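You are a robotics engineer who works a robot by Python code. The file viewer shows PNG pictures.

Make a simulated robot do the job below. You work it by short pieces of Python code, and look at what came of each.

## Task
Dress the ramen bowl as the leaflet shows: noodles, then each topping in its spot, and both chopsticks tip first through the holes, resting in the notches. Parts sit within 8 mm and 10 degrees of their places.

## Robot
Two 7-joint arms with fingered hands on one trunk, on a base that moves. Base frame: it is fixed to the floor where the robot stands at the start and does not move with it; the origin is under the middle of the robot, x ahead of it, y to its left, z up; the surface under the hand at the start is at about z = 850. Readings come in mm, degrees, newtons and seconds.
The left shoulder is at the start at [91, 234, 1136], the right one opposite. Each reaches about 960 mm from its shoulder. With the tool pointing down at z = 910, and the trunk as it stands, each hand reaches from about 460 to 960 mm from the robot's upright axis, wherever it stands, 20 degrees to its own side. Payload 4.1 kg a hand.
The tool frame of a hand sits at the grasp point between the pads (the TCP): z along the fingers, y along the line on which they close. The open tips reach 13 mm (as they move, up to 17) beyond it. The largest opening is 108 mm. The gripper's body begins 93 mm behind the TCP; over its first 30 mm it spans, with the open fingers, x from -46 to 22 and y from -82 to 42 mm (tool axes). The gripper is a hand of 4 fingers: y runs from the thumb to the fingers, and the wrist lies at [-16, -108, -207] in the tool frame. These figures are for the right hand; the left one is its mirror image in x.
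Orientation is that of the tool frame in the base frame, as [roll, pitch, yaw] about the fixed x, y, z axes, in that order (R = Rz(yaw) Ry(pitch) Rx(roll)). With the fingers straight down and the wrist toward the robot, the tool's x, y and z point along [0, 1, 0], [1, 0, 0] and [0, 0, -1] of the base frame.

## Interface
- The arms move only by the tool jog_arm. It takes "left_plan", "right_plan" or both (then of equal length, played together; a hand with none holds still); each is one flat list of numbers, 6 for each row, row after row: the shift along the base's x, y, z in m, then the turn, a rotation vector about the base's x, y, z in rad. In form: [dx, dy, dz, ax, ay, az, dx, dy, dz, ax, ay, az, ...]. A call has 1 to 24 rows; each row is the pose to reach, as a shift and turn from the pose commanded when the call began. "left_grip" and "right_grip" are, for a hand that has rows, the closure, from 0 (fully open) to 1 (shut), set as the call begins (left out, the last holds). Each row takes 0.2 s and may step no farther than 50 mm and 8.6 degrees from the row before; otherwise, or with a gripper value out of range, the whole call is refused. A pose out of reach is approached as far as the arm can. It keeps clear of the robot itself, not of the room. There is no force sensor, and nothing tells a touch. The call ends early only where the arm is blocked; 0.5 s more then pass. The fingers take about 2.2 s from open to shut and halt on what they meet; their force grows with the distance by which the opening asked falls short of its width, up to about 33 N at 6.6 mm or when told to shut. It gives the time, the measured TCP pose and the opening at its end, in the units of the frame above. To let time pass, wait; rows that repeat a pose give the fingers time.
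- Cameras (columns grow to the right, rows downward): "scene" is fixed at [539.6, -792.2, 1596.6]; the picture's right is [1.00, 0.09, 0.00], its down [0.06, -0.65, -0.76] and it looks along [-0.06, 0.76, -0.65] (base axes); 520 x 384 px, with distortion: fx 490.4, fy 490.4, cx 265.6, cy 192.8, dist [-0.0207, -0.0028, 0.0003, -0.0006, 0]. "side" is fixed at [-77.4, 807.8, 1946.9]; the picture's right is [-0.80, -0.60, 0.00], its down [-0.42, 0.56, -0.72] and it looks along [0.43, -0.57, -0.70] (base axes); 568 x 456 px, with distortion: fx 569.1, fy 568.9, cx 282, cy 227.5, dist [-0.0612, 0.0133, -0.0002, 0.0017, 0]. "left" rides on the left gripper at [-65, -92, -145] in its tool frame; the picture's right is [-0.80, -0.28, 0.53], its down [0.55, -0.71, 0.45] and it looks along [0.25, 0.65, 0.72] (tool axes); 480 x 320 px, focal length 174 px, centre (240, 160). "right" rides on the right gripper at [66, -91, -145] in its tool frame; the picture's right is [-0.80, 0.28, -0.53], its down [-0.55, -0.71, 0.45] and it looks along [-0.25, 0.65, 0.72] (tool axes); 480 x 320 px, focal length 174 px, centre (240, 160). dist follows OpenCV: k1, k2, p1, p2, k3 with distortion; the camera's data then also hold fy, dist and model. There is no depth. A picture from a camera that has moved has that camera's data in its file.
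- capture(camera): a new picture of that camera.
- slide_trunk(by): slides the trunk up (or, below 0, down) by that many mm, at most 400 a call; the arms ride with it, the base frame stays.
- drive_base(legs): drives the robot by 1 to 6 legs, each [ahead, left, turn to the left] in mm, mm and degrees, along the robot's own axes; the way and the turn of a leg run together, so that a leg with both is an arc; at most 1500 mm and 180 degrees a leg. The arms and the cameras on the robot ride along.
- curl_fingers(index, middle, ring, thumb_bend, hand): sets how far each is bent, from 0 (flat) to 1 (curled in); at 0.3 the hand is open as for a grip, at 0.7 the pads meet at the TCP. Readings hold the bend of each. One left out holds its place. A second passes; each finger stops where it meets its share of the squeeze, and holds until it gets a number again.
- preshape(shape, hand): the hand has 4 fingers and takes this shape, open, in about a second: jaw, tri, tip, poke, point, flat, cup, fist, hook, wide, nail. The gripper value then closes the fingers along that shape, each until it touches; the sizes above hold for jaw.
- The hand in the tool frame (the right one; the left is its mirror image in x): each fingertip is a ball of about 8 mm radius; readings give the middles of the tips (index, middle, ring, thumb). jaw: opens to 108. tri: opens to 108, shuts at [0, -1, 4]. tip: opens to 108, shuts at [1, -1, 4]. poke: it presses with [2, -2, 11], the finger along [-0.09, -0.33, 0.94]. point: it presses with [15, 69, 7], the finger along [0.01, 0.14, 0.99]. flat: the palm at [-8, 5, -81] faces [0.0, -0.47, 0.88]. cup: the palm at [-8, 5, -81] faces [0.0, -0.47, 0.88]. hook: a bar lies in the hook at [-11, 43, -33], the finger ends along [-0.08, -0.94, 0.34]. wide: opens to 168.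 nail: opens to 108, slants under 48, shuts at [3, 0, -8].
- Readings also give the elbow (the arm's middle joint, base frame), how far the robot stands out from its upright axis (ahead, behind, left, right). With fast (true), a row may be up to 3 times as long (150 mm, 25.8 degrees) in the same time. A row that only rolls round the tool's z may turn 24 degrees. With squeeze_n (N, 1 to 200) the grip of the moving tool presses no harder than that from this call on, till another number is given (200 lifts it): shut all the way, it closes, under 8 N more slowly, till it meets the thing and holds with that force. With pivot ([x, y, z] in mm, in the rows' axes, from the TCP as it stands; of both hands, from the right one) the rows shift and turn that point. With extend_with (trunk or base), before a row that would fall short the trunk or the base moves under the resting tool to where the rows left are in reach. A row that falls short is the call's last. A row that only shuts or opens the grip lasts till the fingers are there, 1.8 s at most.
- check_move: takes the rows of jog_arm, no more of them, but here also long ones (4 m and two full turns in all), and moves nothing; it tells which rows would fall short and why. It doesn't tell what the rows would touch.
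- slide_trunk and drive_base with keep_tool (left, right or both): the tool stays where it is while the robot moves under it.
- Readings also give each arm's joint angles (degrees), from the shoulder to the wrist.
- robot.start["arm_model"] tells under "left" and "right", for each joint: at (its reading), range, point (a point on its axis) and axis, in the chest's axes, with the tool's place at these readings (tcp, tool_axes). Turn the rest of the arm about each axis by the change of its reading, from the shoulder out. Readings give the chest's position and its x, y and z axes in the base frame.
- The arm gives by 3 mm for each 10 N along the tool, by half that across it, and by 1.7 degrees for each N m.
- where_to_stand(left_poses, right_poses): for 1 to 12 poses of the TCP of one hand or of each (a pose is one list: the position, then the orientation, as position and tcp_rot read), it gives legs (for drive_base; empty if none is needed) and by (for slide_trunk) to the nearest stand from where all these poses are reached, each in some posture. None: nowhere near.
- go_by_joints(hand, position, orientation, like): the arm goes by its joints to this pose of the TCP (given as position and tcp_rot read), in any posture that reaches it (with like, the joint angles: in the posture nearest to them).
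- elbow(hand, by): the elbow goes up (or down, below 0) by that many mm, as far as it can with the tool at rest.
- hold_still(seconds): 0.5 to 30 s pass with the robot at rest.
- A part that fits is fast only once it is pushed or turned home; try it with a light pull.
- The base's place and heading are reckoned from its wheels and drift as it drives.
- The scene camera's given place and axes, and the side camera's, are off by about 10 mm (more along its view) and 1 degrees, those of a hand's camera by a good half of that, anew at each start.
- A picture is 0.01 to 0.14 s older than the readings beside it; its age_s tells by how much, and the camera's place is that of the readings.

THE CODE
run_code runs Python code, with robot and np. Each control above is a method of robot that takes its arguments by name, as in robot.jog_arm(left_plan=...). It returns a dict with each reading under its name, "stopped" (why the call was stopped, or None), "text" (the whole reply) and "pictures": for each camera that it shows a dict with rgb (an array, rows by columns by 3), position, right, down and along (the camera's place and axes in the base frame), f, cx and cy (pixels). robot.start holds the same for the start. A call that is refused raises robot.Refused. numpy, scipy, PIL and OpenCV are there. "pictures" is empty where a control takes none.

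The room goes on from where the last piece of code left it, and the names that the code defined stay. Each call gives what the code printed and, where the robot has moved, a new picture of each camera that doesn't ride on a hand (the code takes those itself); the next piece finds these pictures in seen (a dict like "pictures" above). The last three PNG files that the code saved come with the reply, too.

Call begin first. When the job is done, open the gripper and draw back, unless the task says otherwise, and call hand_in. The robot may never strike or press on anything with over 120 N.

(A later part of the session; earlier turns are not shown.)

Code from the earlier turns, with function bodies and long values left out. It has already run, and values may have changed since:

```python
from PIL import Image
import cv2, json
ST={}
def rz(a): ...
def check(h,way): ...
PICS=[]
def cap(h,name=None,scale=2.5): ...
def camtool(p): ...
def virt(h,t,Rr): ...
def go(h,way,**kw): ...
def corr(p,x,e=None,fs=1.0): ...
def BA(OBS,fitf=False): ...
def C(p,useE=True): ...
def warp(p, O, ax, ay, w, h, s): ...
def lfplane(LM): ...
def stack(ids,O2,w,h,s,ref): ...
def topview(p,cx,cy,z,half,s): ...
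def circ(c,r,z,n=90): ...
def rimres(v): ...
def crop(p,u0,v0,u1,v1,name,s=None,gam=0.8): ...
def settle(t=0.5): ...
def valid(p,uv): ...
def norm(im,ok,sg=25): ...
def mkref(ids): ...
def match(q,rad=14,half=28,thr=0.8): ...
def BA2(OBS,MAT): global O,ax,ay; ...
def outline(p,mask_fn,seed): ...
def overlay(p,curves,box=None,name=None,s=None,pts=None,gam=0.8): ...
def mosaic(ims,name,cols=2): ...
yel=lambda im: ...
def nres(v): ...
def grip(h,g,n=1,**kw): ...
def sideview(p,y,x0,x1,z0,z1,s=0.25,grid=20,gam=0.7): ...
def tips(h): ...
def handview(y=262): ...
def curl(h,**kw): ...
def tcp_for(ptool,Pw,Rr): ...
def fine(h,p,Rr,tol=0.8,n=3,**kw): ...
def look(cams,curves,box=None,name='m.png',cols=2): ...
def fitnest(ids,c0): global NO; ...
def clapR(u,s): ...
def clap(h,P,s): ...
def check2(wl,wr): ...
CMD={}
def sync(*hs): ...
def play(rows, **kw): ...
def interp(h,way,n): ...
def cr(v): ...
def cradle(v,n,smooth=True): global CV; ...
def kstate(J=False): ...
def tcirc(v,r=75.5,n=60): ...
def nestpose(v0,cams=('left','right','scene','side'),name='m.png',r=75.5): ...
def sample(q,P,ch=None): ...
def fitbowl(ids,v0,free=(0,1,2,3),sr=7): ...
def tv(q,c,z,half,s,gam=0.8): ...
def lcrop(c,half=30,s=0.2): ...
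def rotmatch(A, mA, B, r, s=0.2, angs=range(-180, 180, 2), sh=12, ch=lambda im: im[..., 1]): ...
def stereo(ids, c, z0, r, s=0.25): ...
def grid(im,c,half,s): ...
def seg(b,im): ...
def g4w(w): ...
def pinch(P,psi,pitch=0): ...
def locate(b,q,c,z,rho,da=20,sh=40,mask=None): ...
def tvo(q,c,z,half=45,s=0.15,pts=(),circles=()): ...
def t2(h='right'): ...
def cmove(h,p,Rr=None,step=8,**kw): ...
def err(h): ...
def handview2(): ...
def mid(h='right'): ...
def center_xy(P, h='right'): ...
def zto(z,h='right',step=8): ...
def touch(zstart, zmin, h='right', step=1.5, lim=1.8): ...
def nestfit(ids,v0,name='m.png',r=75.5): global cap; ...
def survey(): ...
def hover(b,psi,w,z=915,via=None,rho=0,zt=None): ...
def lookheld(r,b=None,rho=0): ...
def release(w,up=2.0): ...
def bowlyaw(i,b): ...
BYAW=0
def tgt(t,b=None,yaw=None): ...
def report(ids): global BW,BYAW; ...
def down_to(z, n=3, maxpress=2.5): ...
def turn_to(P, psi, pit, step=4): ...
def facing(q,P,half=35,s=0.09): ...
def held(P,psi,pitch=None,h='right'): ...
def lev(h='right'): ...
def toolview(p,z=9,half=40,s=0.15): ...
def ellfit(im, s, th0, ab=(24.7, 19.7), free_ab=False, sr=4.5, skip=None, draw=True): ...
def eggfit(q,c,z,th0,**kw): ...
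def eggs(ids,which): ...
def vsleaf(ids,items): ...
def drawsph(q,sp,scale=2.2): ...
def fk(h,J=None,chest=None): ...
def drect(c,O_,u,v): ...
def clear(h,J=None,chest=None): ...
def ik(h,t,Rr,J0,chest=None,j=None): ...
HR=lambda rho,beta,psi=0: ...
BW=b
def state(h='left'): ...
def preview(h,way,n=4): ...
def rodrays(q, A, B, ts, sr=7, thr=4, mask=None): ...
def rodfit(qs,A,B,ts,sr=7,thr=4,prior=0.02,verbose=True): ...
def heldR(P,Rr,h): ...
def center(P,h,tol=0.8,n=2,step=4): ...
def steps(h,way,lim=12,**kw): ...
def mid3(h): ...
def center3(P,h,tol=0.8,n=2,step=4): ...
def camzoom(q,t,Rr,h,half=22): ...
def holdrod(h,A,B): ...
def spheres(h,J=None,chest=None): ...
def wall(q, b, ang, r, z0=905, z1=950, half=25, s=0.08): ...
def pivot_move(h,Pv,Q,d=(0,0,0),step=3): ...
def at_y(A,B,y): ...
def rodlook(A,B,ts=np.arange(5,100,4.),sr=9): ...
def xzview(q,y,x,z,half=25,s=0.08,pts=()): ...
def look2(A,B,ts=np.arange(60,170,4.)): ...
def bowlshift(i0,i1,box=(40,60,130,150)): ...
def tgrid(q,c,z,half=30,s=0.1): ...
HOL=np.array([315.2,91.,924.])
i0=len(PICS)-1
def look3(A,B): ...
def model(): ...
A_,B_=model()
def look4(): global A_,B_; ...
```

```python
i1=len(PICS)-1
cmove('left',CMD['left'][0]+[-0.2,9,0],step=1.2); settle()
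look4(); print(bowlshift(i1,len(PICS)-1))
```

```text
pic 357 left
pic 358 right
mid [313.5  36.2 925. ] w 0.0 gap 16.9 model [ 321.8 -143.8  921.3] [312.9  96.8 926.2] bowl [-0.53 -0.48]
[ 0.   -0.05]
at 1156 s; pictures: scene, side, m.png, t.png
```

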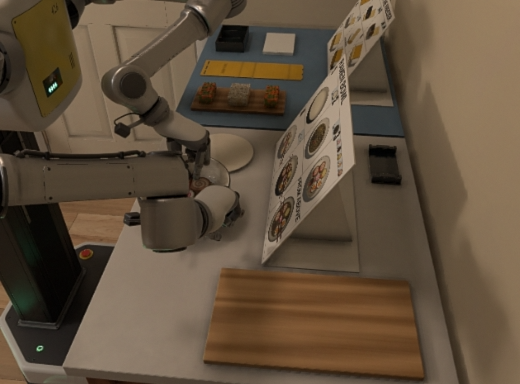

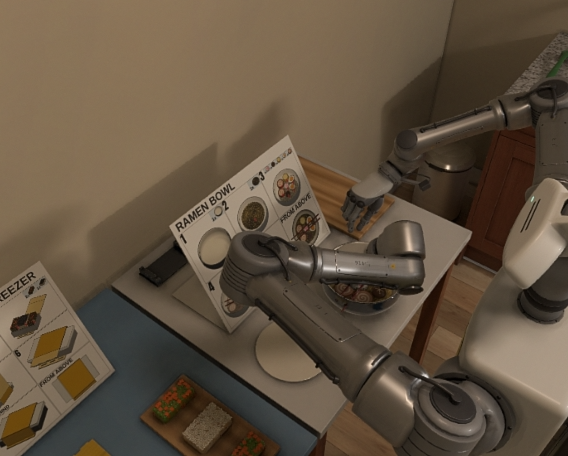

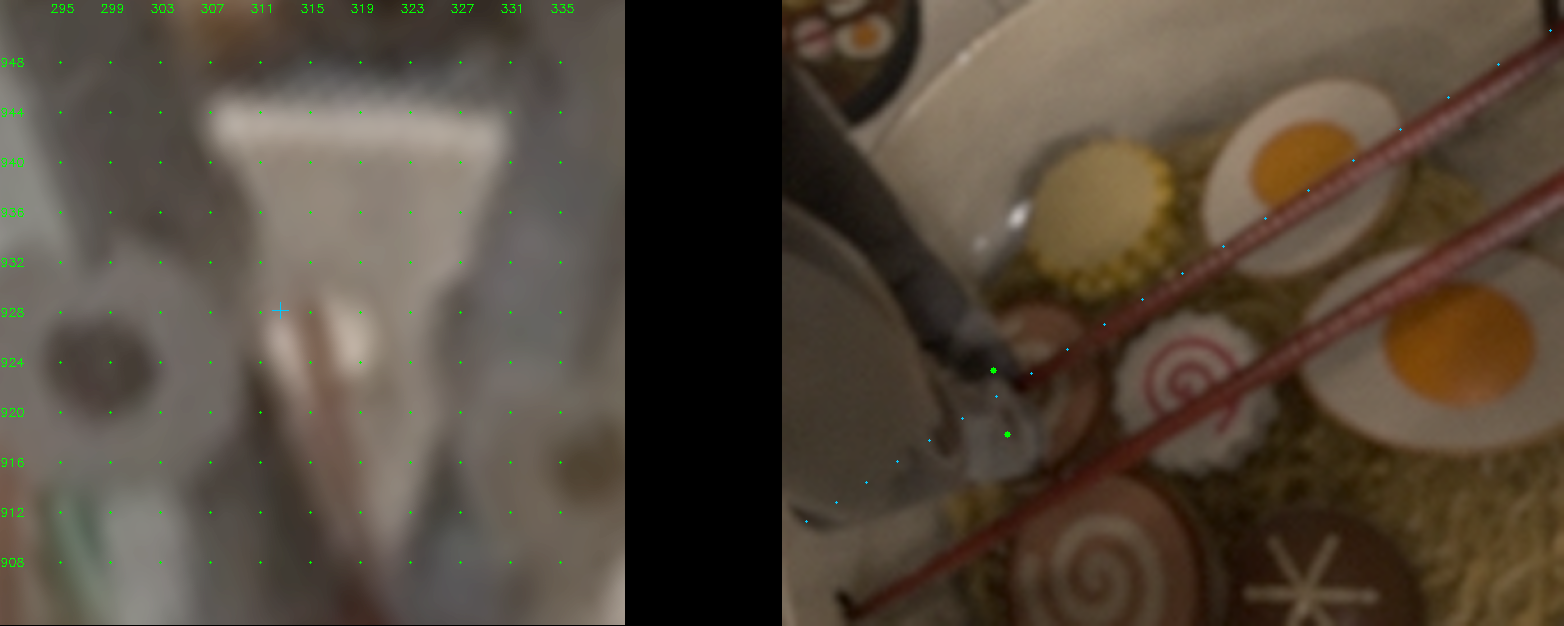

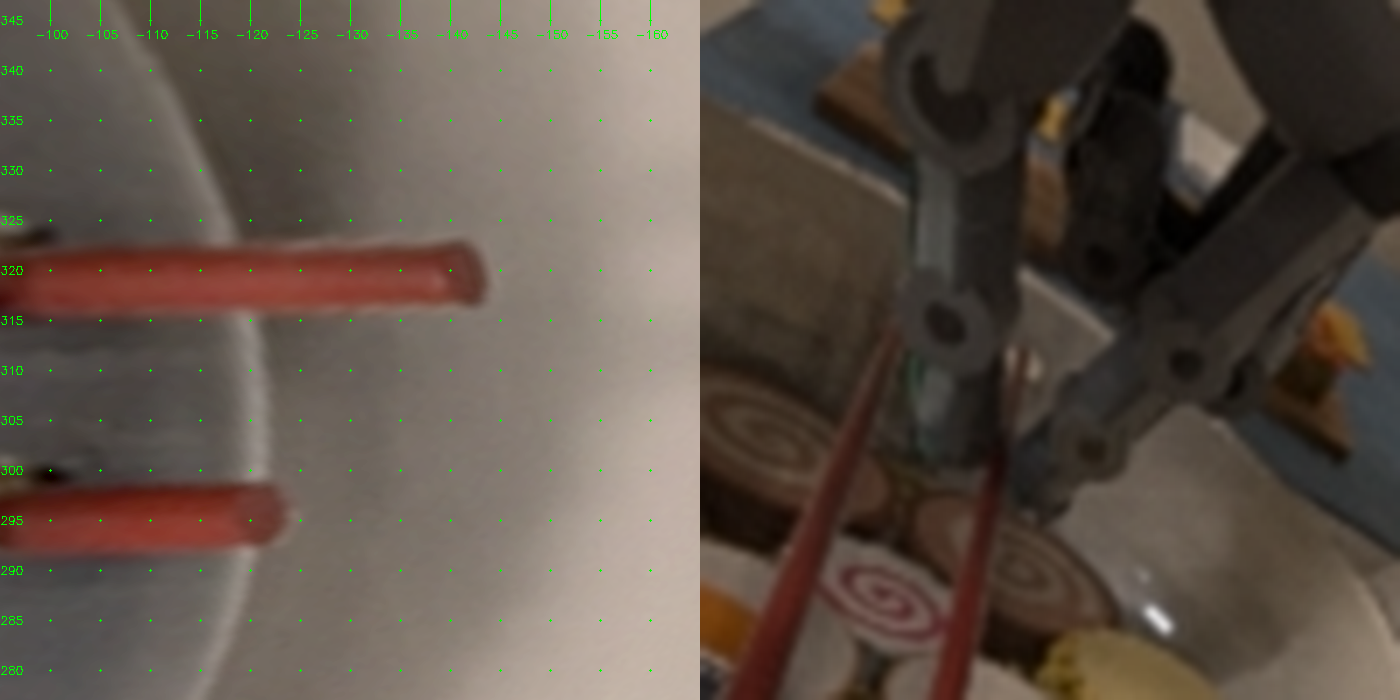

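```python
cmove('left',CMD['left'][0]+[-0.4,20.8,-0.5],step=2); settle()
look4(); print(bowlshift(i1,len(PICS)-1))
```

```text
pic 359 left
pic 360 right
mid [313.5  57.3 926.1] w 0.0 gap 16.9 model [ 320.8 -122.8  921.6] [313.2 117.9 927.6] bowl [-0.42 -0.36]
[-0.02  0.14]
at 1159 s; pictures: scene, side, m.png, t.png
```

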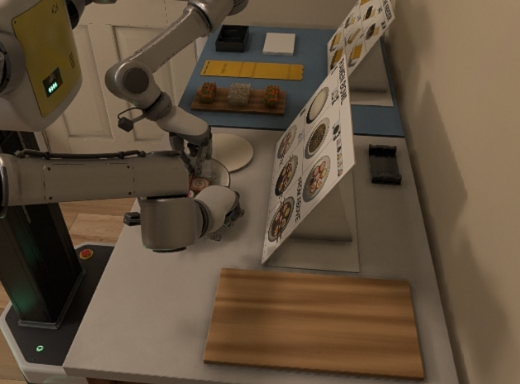

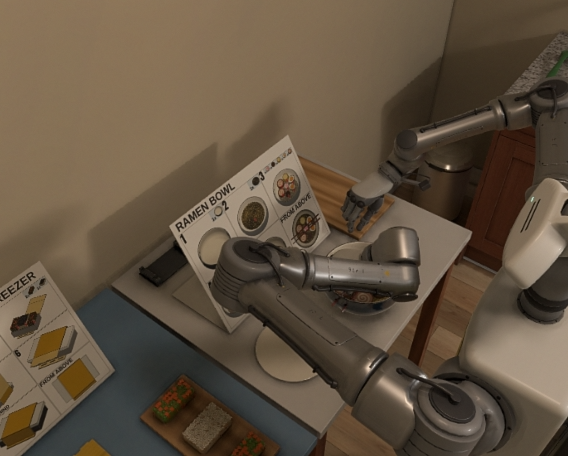

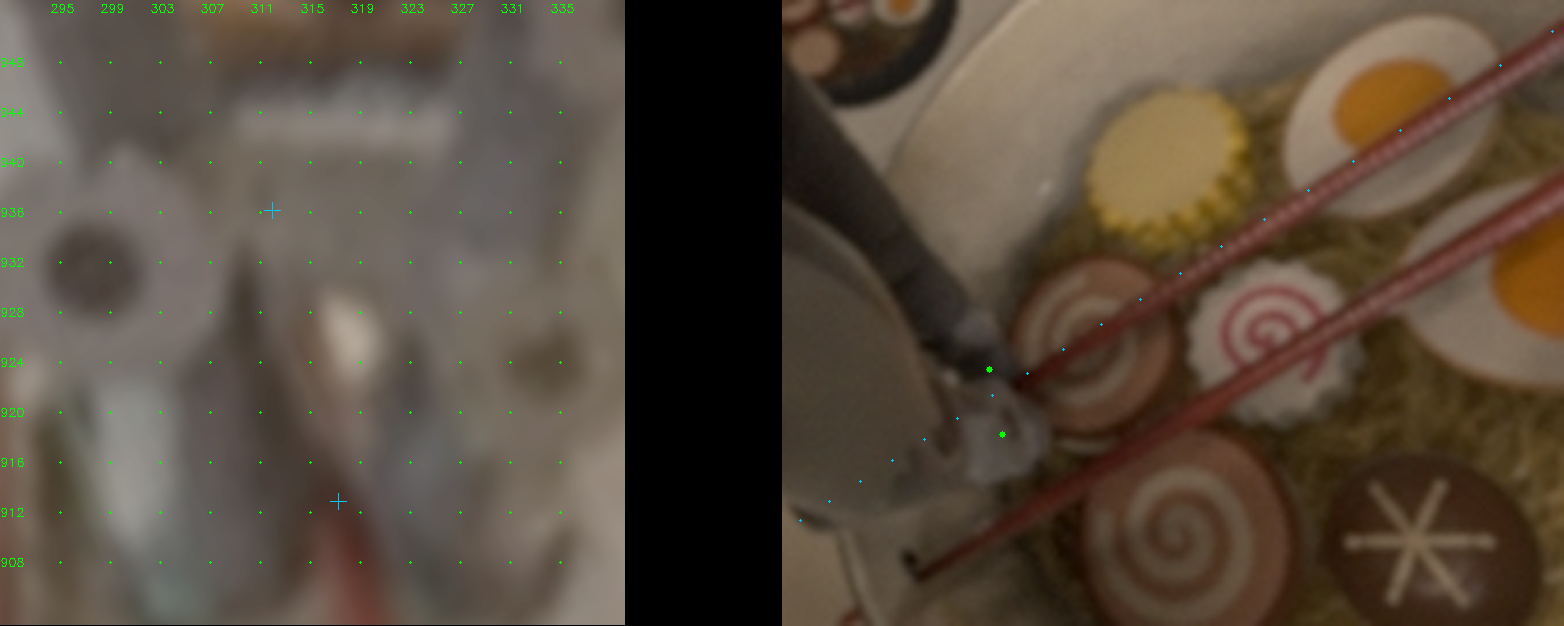

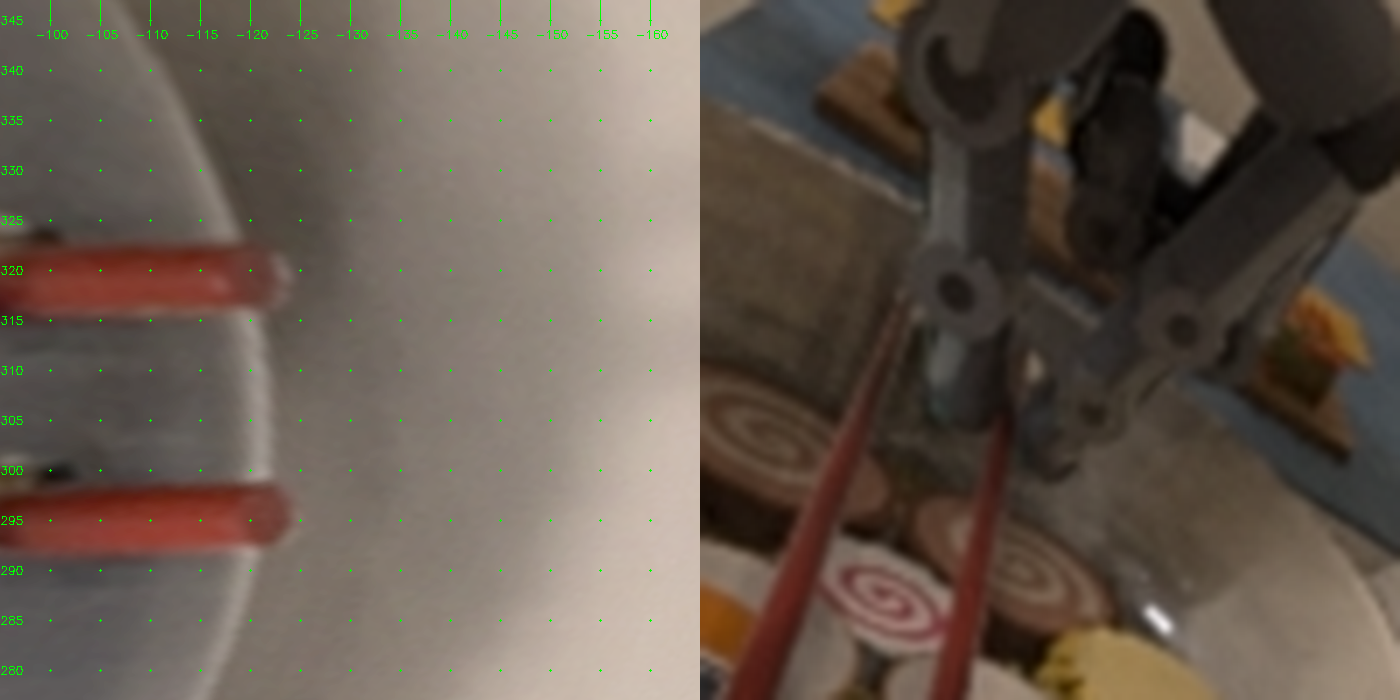

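```python
cmove('left',CMD['left'][0]+[0.5,0,-1.5],step=1); settle()
grip('left',g4w(4.5),n=3,squeeze_n=200); settle()
pl=cap('left'); pr=cap('right'); M=mid('left'); T=t2('left'); print(M.round(1),T.round(1),bowlshift(i1,len(PICS)-1))
mosaic([xzview(C(pr),M[1],308,928,pts=[T[0],T[1]]),overlay(C(pl),[T],box=(200,110,370,246),s=4.6)],'m.png')
mosaic([tgrid(C(pr),[312,-130],922.6,half=35),np.array(Image.fromarray(PICS[-1]['rgb'][20:120,130:230]).resize((700,700),Image.LANCZOS))],'t.png')
```

```text
left grip 0.9324324324324325 w 9.1 [0.67, 0.93, 0.95, 0.66] [[-1.4, 11.0, 3.9], [9.4, -4.0, -51.8], [26.8, -8.2, -60.4], [-0.1, -12.9, 2.9]] 
pic 361 left
pic 362 right
[314.4  58.1 923.9] [[326.3  57.7 923.4]
 [302.4  58.5 924.4]] [0.22 0.23]
at 1162 s; pictures: scene, side, m.png, t.png
```

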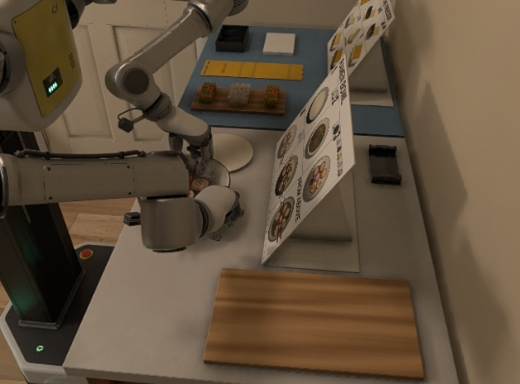

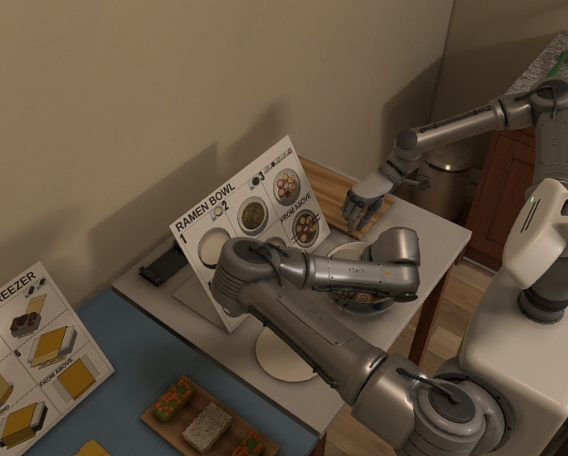

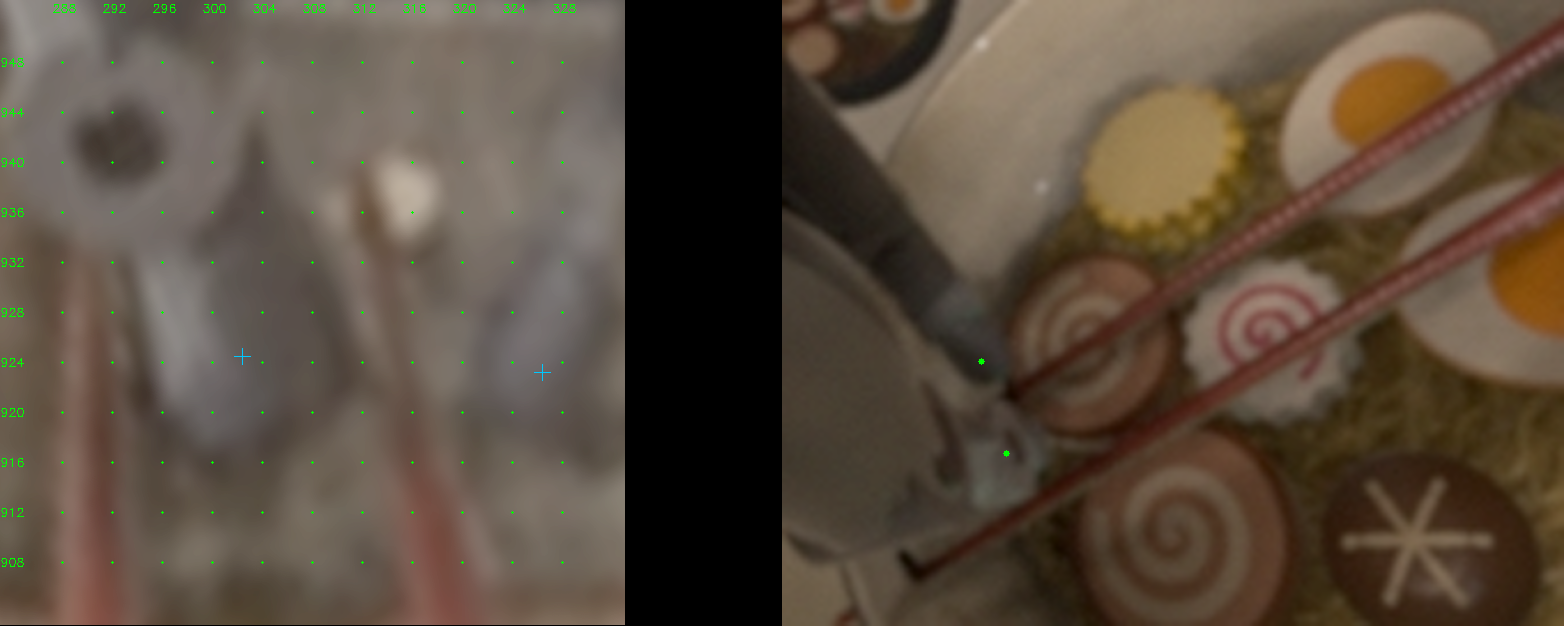

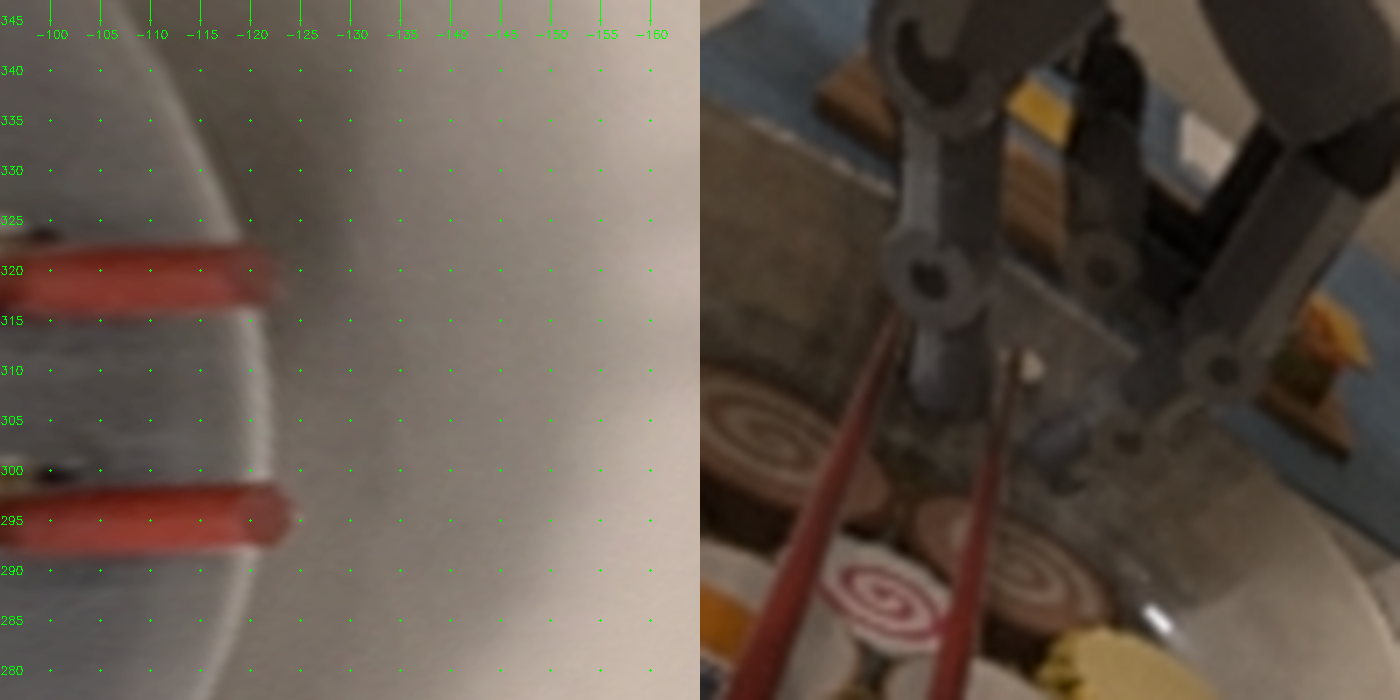

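```python
cmove('left',CMD['left'][0]+[0,0,16],step=2); cmove('left',CMD['left'][0]+[0,0,45],step=6); settle(); state('left')
pl=cap('left'); pr=cap('right'); print(mid('left').round(1),bowlshift(i1,len(PICS)-1))
Image.fromarray(PICS[-2]['rgb']).resize((1200,800),Image.LANCZOS).save('l.png')
mosaic([xzview(C(pr),HOL[1],303,928),tgrid(C(pr),[308,-115],922.6,half=31)],'m.png')
Image.fromarray(PICS[-1]['rgb'][0:200,20:280]).resize((1300,1000),Image.LANCZOS).save('r.png')
```

```text
left [316.1  59.3 988.6] J [ 100.   19.  -88.  130.   62. -100.  132.] elb [ 344.  371. 1272.] chest 1190.6 {}
pic 363 left
pic 364 right
[315.2  58.7 985.2] [-0.05 -0.01]
at 1167 s; pictures: scene, side, l.png, m.png, r.png
```

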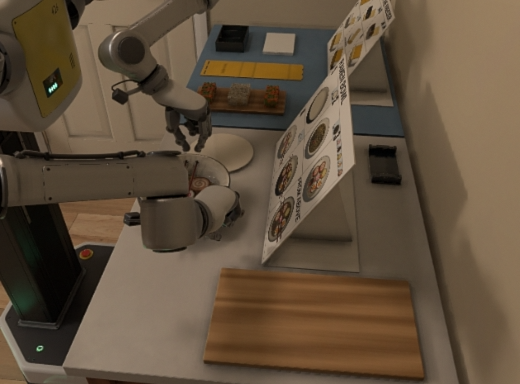

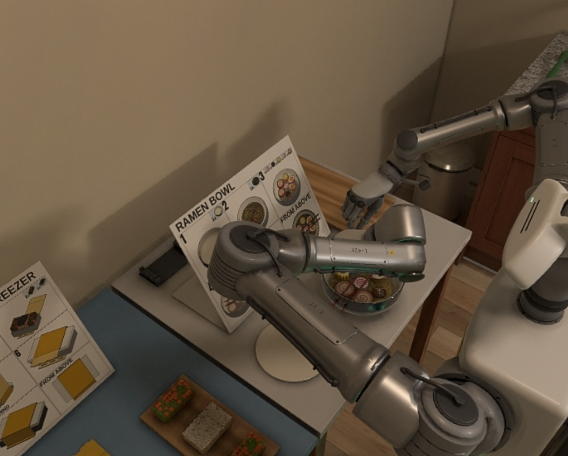

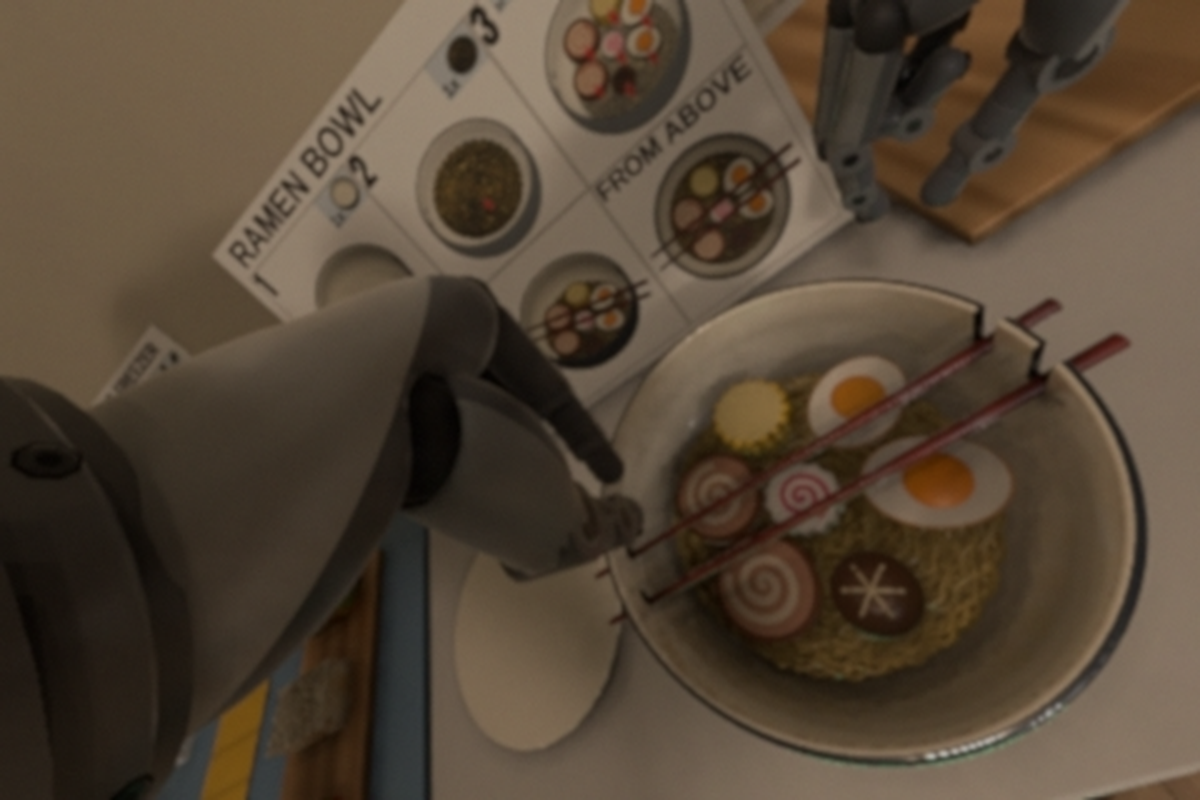

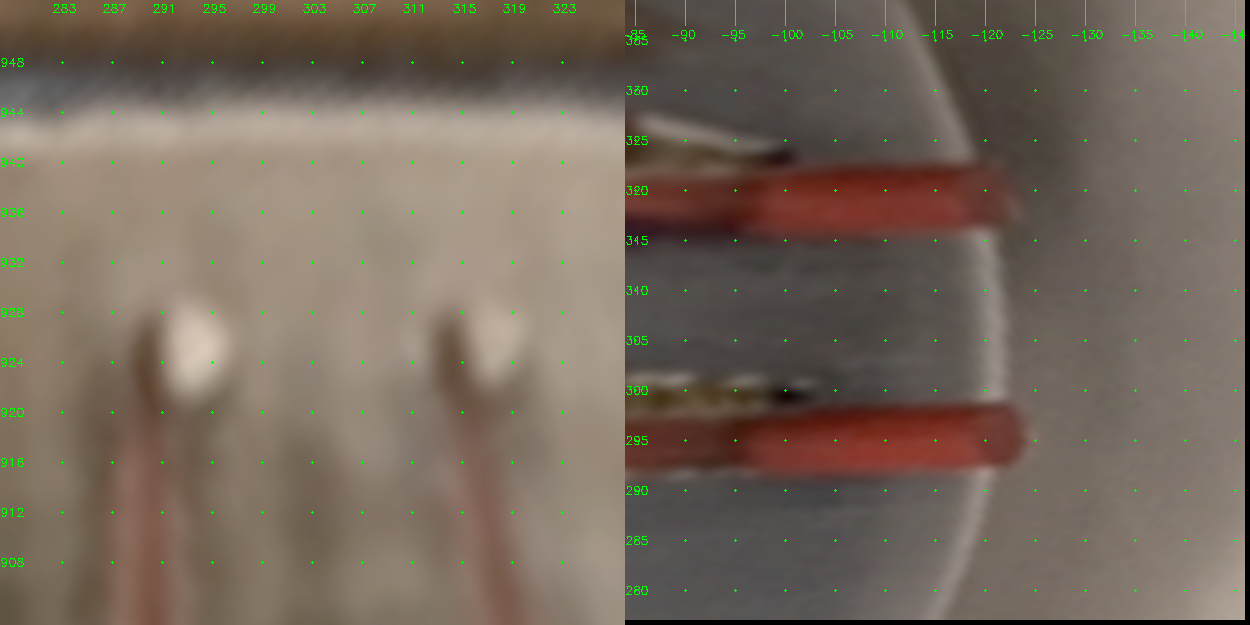

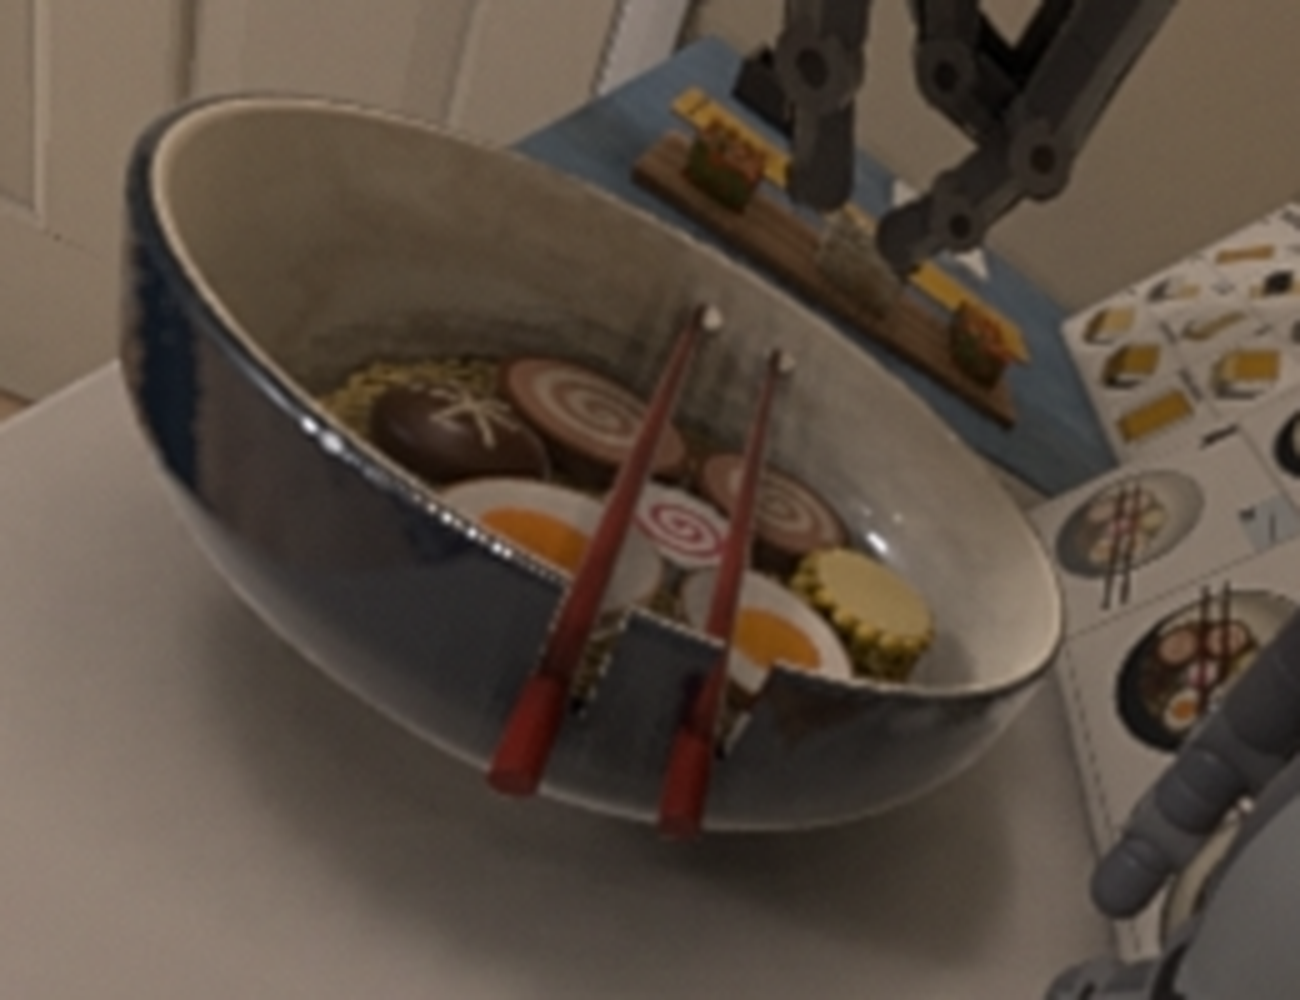

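```python
wayL=[([335,70,1015],HR(10,3,0)),([365,130,1015],HR(20,3,0)),([410,200,1015],HR(20,3,0))]
preview('left',wayL+[([450,400,1050],HR(20,3,0)),([540,430,1150],HR(20,3,0))])
```

```text
preview [ 335.   70. 1015.] e 0.0 [ 94.  29. -84. 134.  56. -90. 130.] {}
  preview [ 365.  130. 1015.] e 0.0 [ 85.  44. -83. 140.  45. -81. 127.] {}
  preview [ 410.  200. 1015.] e 0.0 [ 82.  56. -83. 138.  46. -71. 117.] {'gusset': (73, 'pip')}
  preview [ 450.  400. 1050.] e 0.0 [ 80.  86. -81. 134.  63. -49.  87.] {}
  preview [ 540.  430. 1150.] e 0.0 [ 91.  81. -77. 113.  87. -55.  65.] {}
every row is in reach
at 1167 s; pictures: scene, side
```

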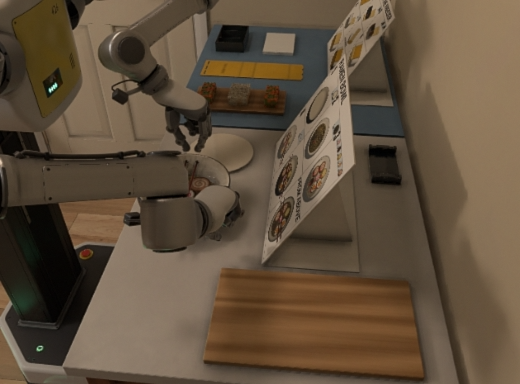

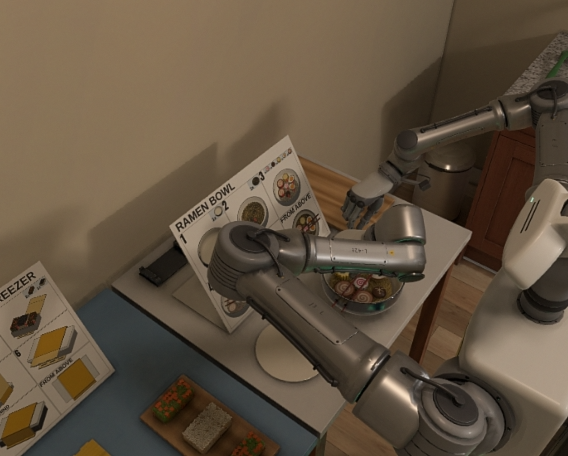

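```python
FIN=[363]
for k,w in enumerate(wayL[:2]):
    steps('left',[w],step=15,astep=4); settle(); FIN.append(cap('left','f%d.png'%k)['id'])
sync('left')
```

```text
left [ 334.4   70.5 1012.9] J [ 94.  29. -84. 135.  56. -91. 131.] elb [ 347.  446. 1256.] chest 1190.6 {}
pic 365 left
left [ 363.4  129.9 1016.9] J [ 85.  44. -83. 140.  44. -81. 127.] elb [ 320.  550. 1230.] chest 1195.4 {}
pic 366 left
at 1170 s; pictures: scene, side, f0.png, f1.png
```

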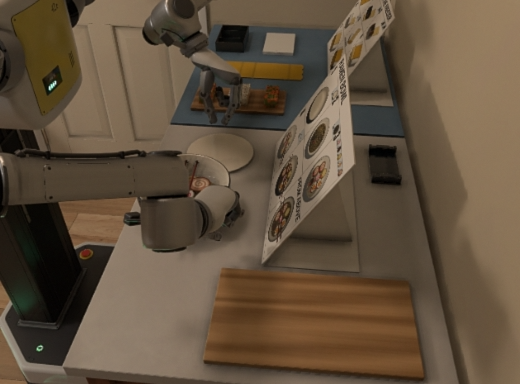

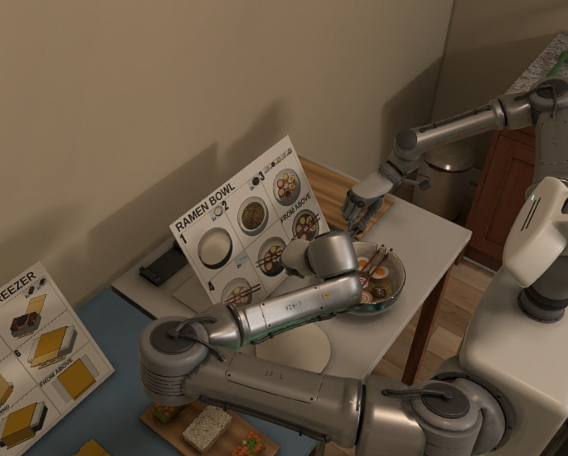

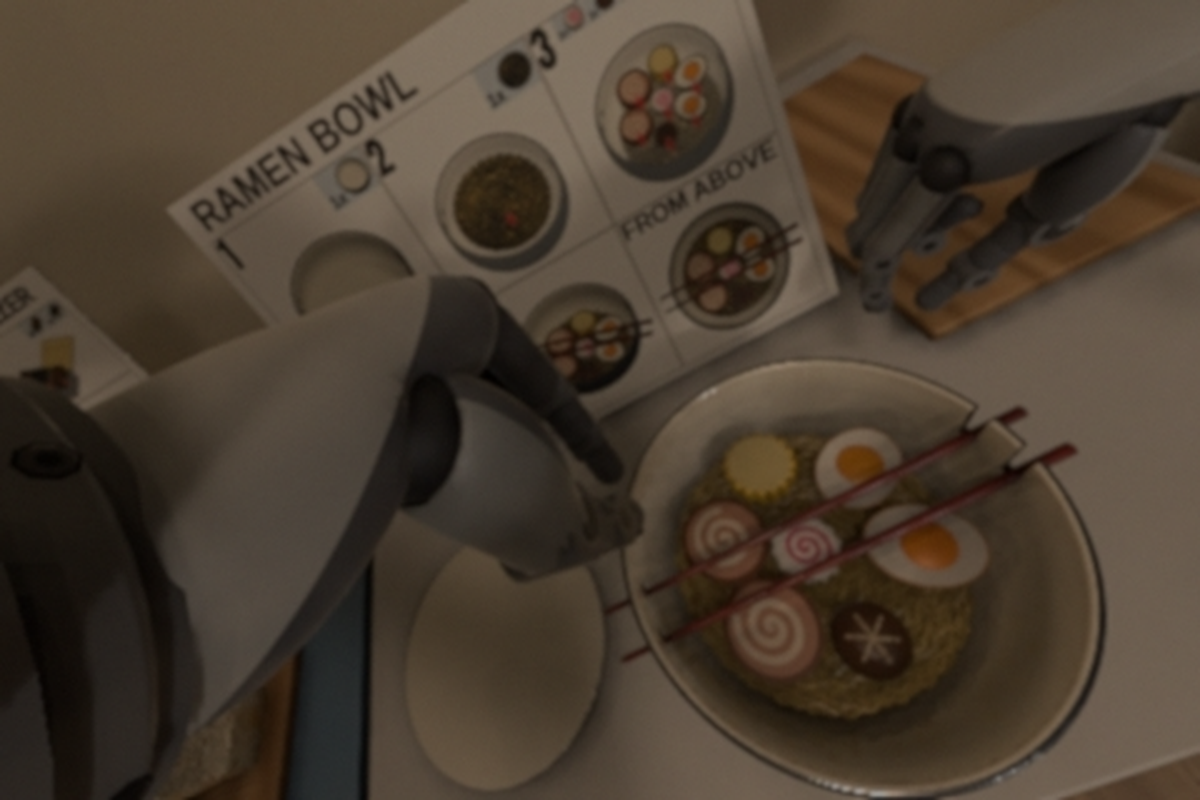

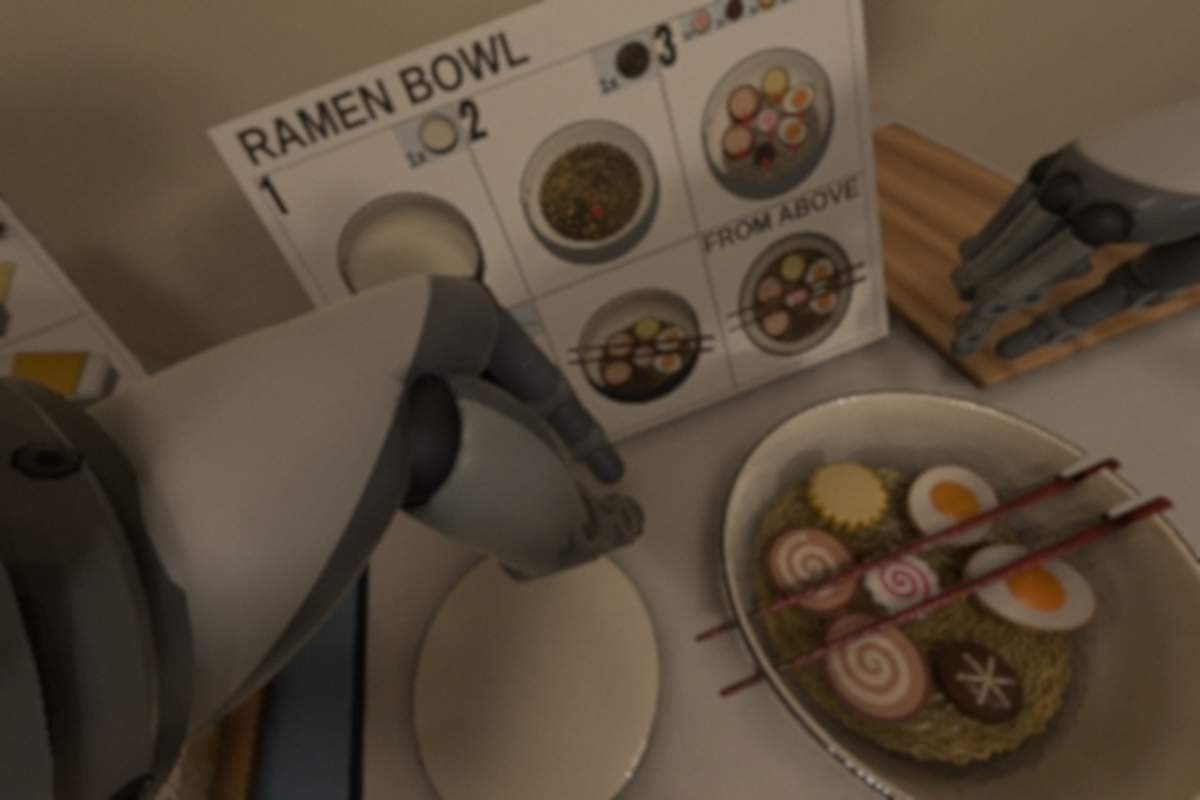

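```python
ids=[363,365]
res=report(ids); eggs(ids,['eA','eB'])
b=fitbowl([365],BW,(0,1))
im=topview(C(365),b[0],b[1],922.7,135,0.27); im=np.ascontiguousarray(np.clip((im/255.)**.7*300,0,255).astype(np.uint8))
def px(P): return (int(round(500-(P[1]-b[1])/0.27)),int(round(500-(P[0]-b[0])/0.27)))
for sx in (-12,12):
    for sy in (-120,120): cv2.drawMarker(im,px(np.r_[b[:2],0]+rz(BYAW).apply([sx,sy,0])),(0,255,0),0,14,1)
Image.fromarray(im).save('t.png')
```

```text
bowl [305.4  -1.2  97.2 943. ] 102 0.73
bowl [305.5  -0.7  97.2 943. ] 60 0.25
bowl [306.2  -3.2  97.2 943. ] 43 0.25
bowl yaw [2.2 2. ]
locate nar left [305.    2.8 903.5] rot -13.899999999999785 score 0.42
locate c2 left [327.8  40.6 904. ] rot 3.1000000000002146 score 0.45
locate c1 left [277.2  39.  904. ] rot -35.89999999999978 score 0.65
locate mush left [257.6  -0.7 908. ] rot -11.899999999999785 score 0.88
locate corn left [358.2   0.6 912.5] rot 10.100000000000215 score 0.7
locate nar left [306.5   0.3 903.5] rot -49.899999999999785 score 0.25
locate c2 left [328.9  38.5 904. ] rot 7.100000000000215 score 0.54
locate c1 left [278.3  36.9 904. ] rot -37.89999999999978 score 0.81
locate mush left [258.7  -3.4 908. ] rot -11.899999999999785 score 0.88
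locate corn left [359.1  -1.5 912.5] rot 10.100000000000215 score 0.79
ERR nar [[-0.4, 1.8, 16.0, 0.4], [0.4, 1.8, -20.0, 0.3]]
ERR c2 [[-2.6, -2.6, -4.0, 0.5], [-2.2, -2.2, 0.0, 0.5]]
ERR c1 [[1.2, -2.2, 10.0, 0.7], [1.6, -1.8, 8.0, 0.8]]
ERR mush [[0.8, 2.8, 2.0, 0.9], [1.2, 2.6, 2.0, 0.9]]
ERR corn [[4.0, -0.2, 18.0, 0.7], [4.2, 0.2, 18.0, 0.8]]
bowl [305.5  -0.7  97.2 943. ] 60 0.25
egg [330.9 -43.3 911.8] theta -58.2 [24.8 19.6] res 0.24
ERR eA [ 1.1 -2.3] 1.6
egg [284.1 -44.9 911.8] theta -119.5 [24.7 19.5] res 0.12
ERR eB [ 0.2 -2.2] -3.1
bowl [306.2  -3.2  97.2 943. ] 43 0.25
egg [331.7 -46.1 911.8] theta -58.5 [25.1 19.7] res 0.24
ERR eA [ 1.2 -2.5] 1.3
egg [285.1 -47.7 911.8] theta -118.9 [25.  19.7] res 0.19
ERR eB [ 0.4 -2.4] -2.5
bowl [306.2  -3.2  97.2 943. ] 43 0.25
at 1170 s; pictures: m.png, a.png, t.png
```

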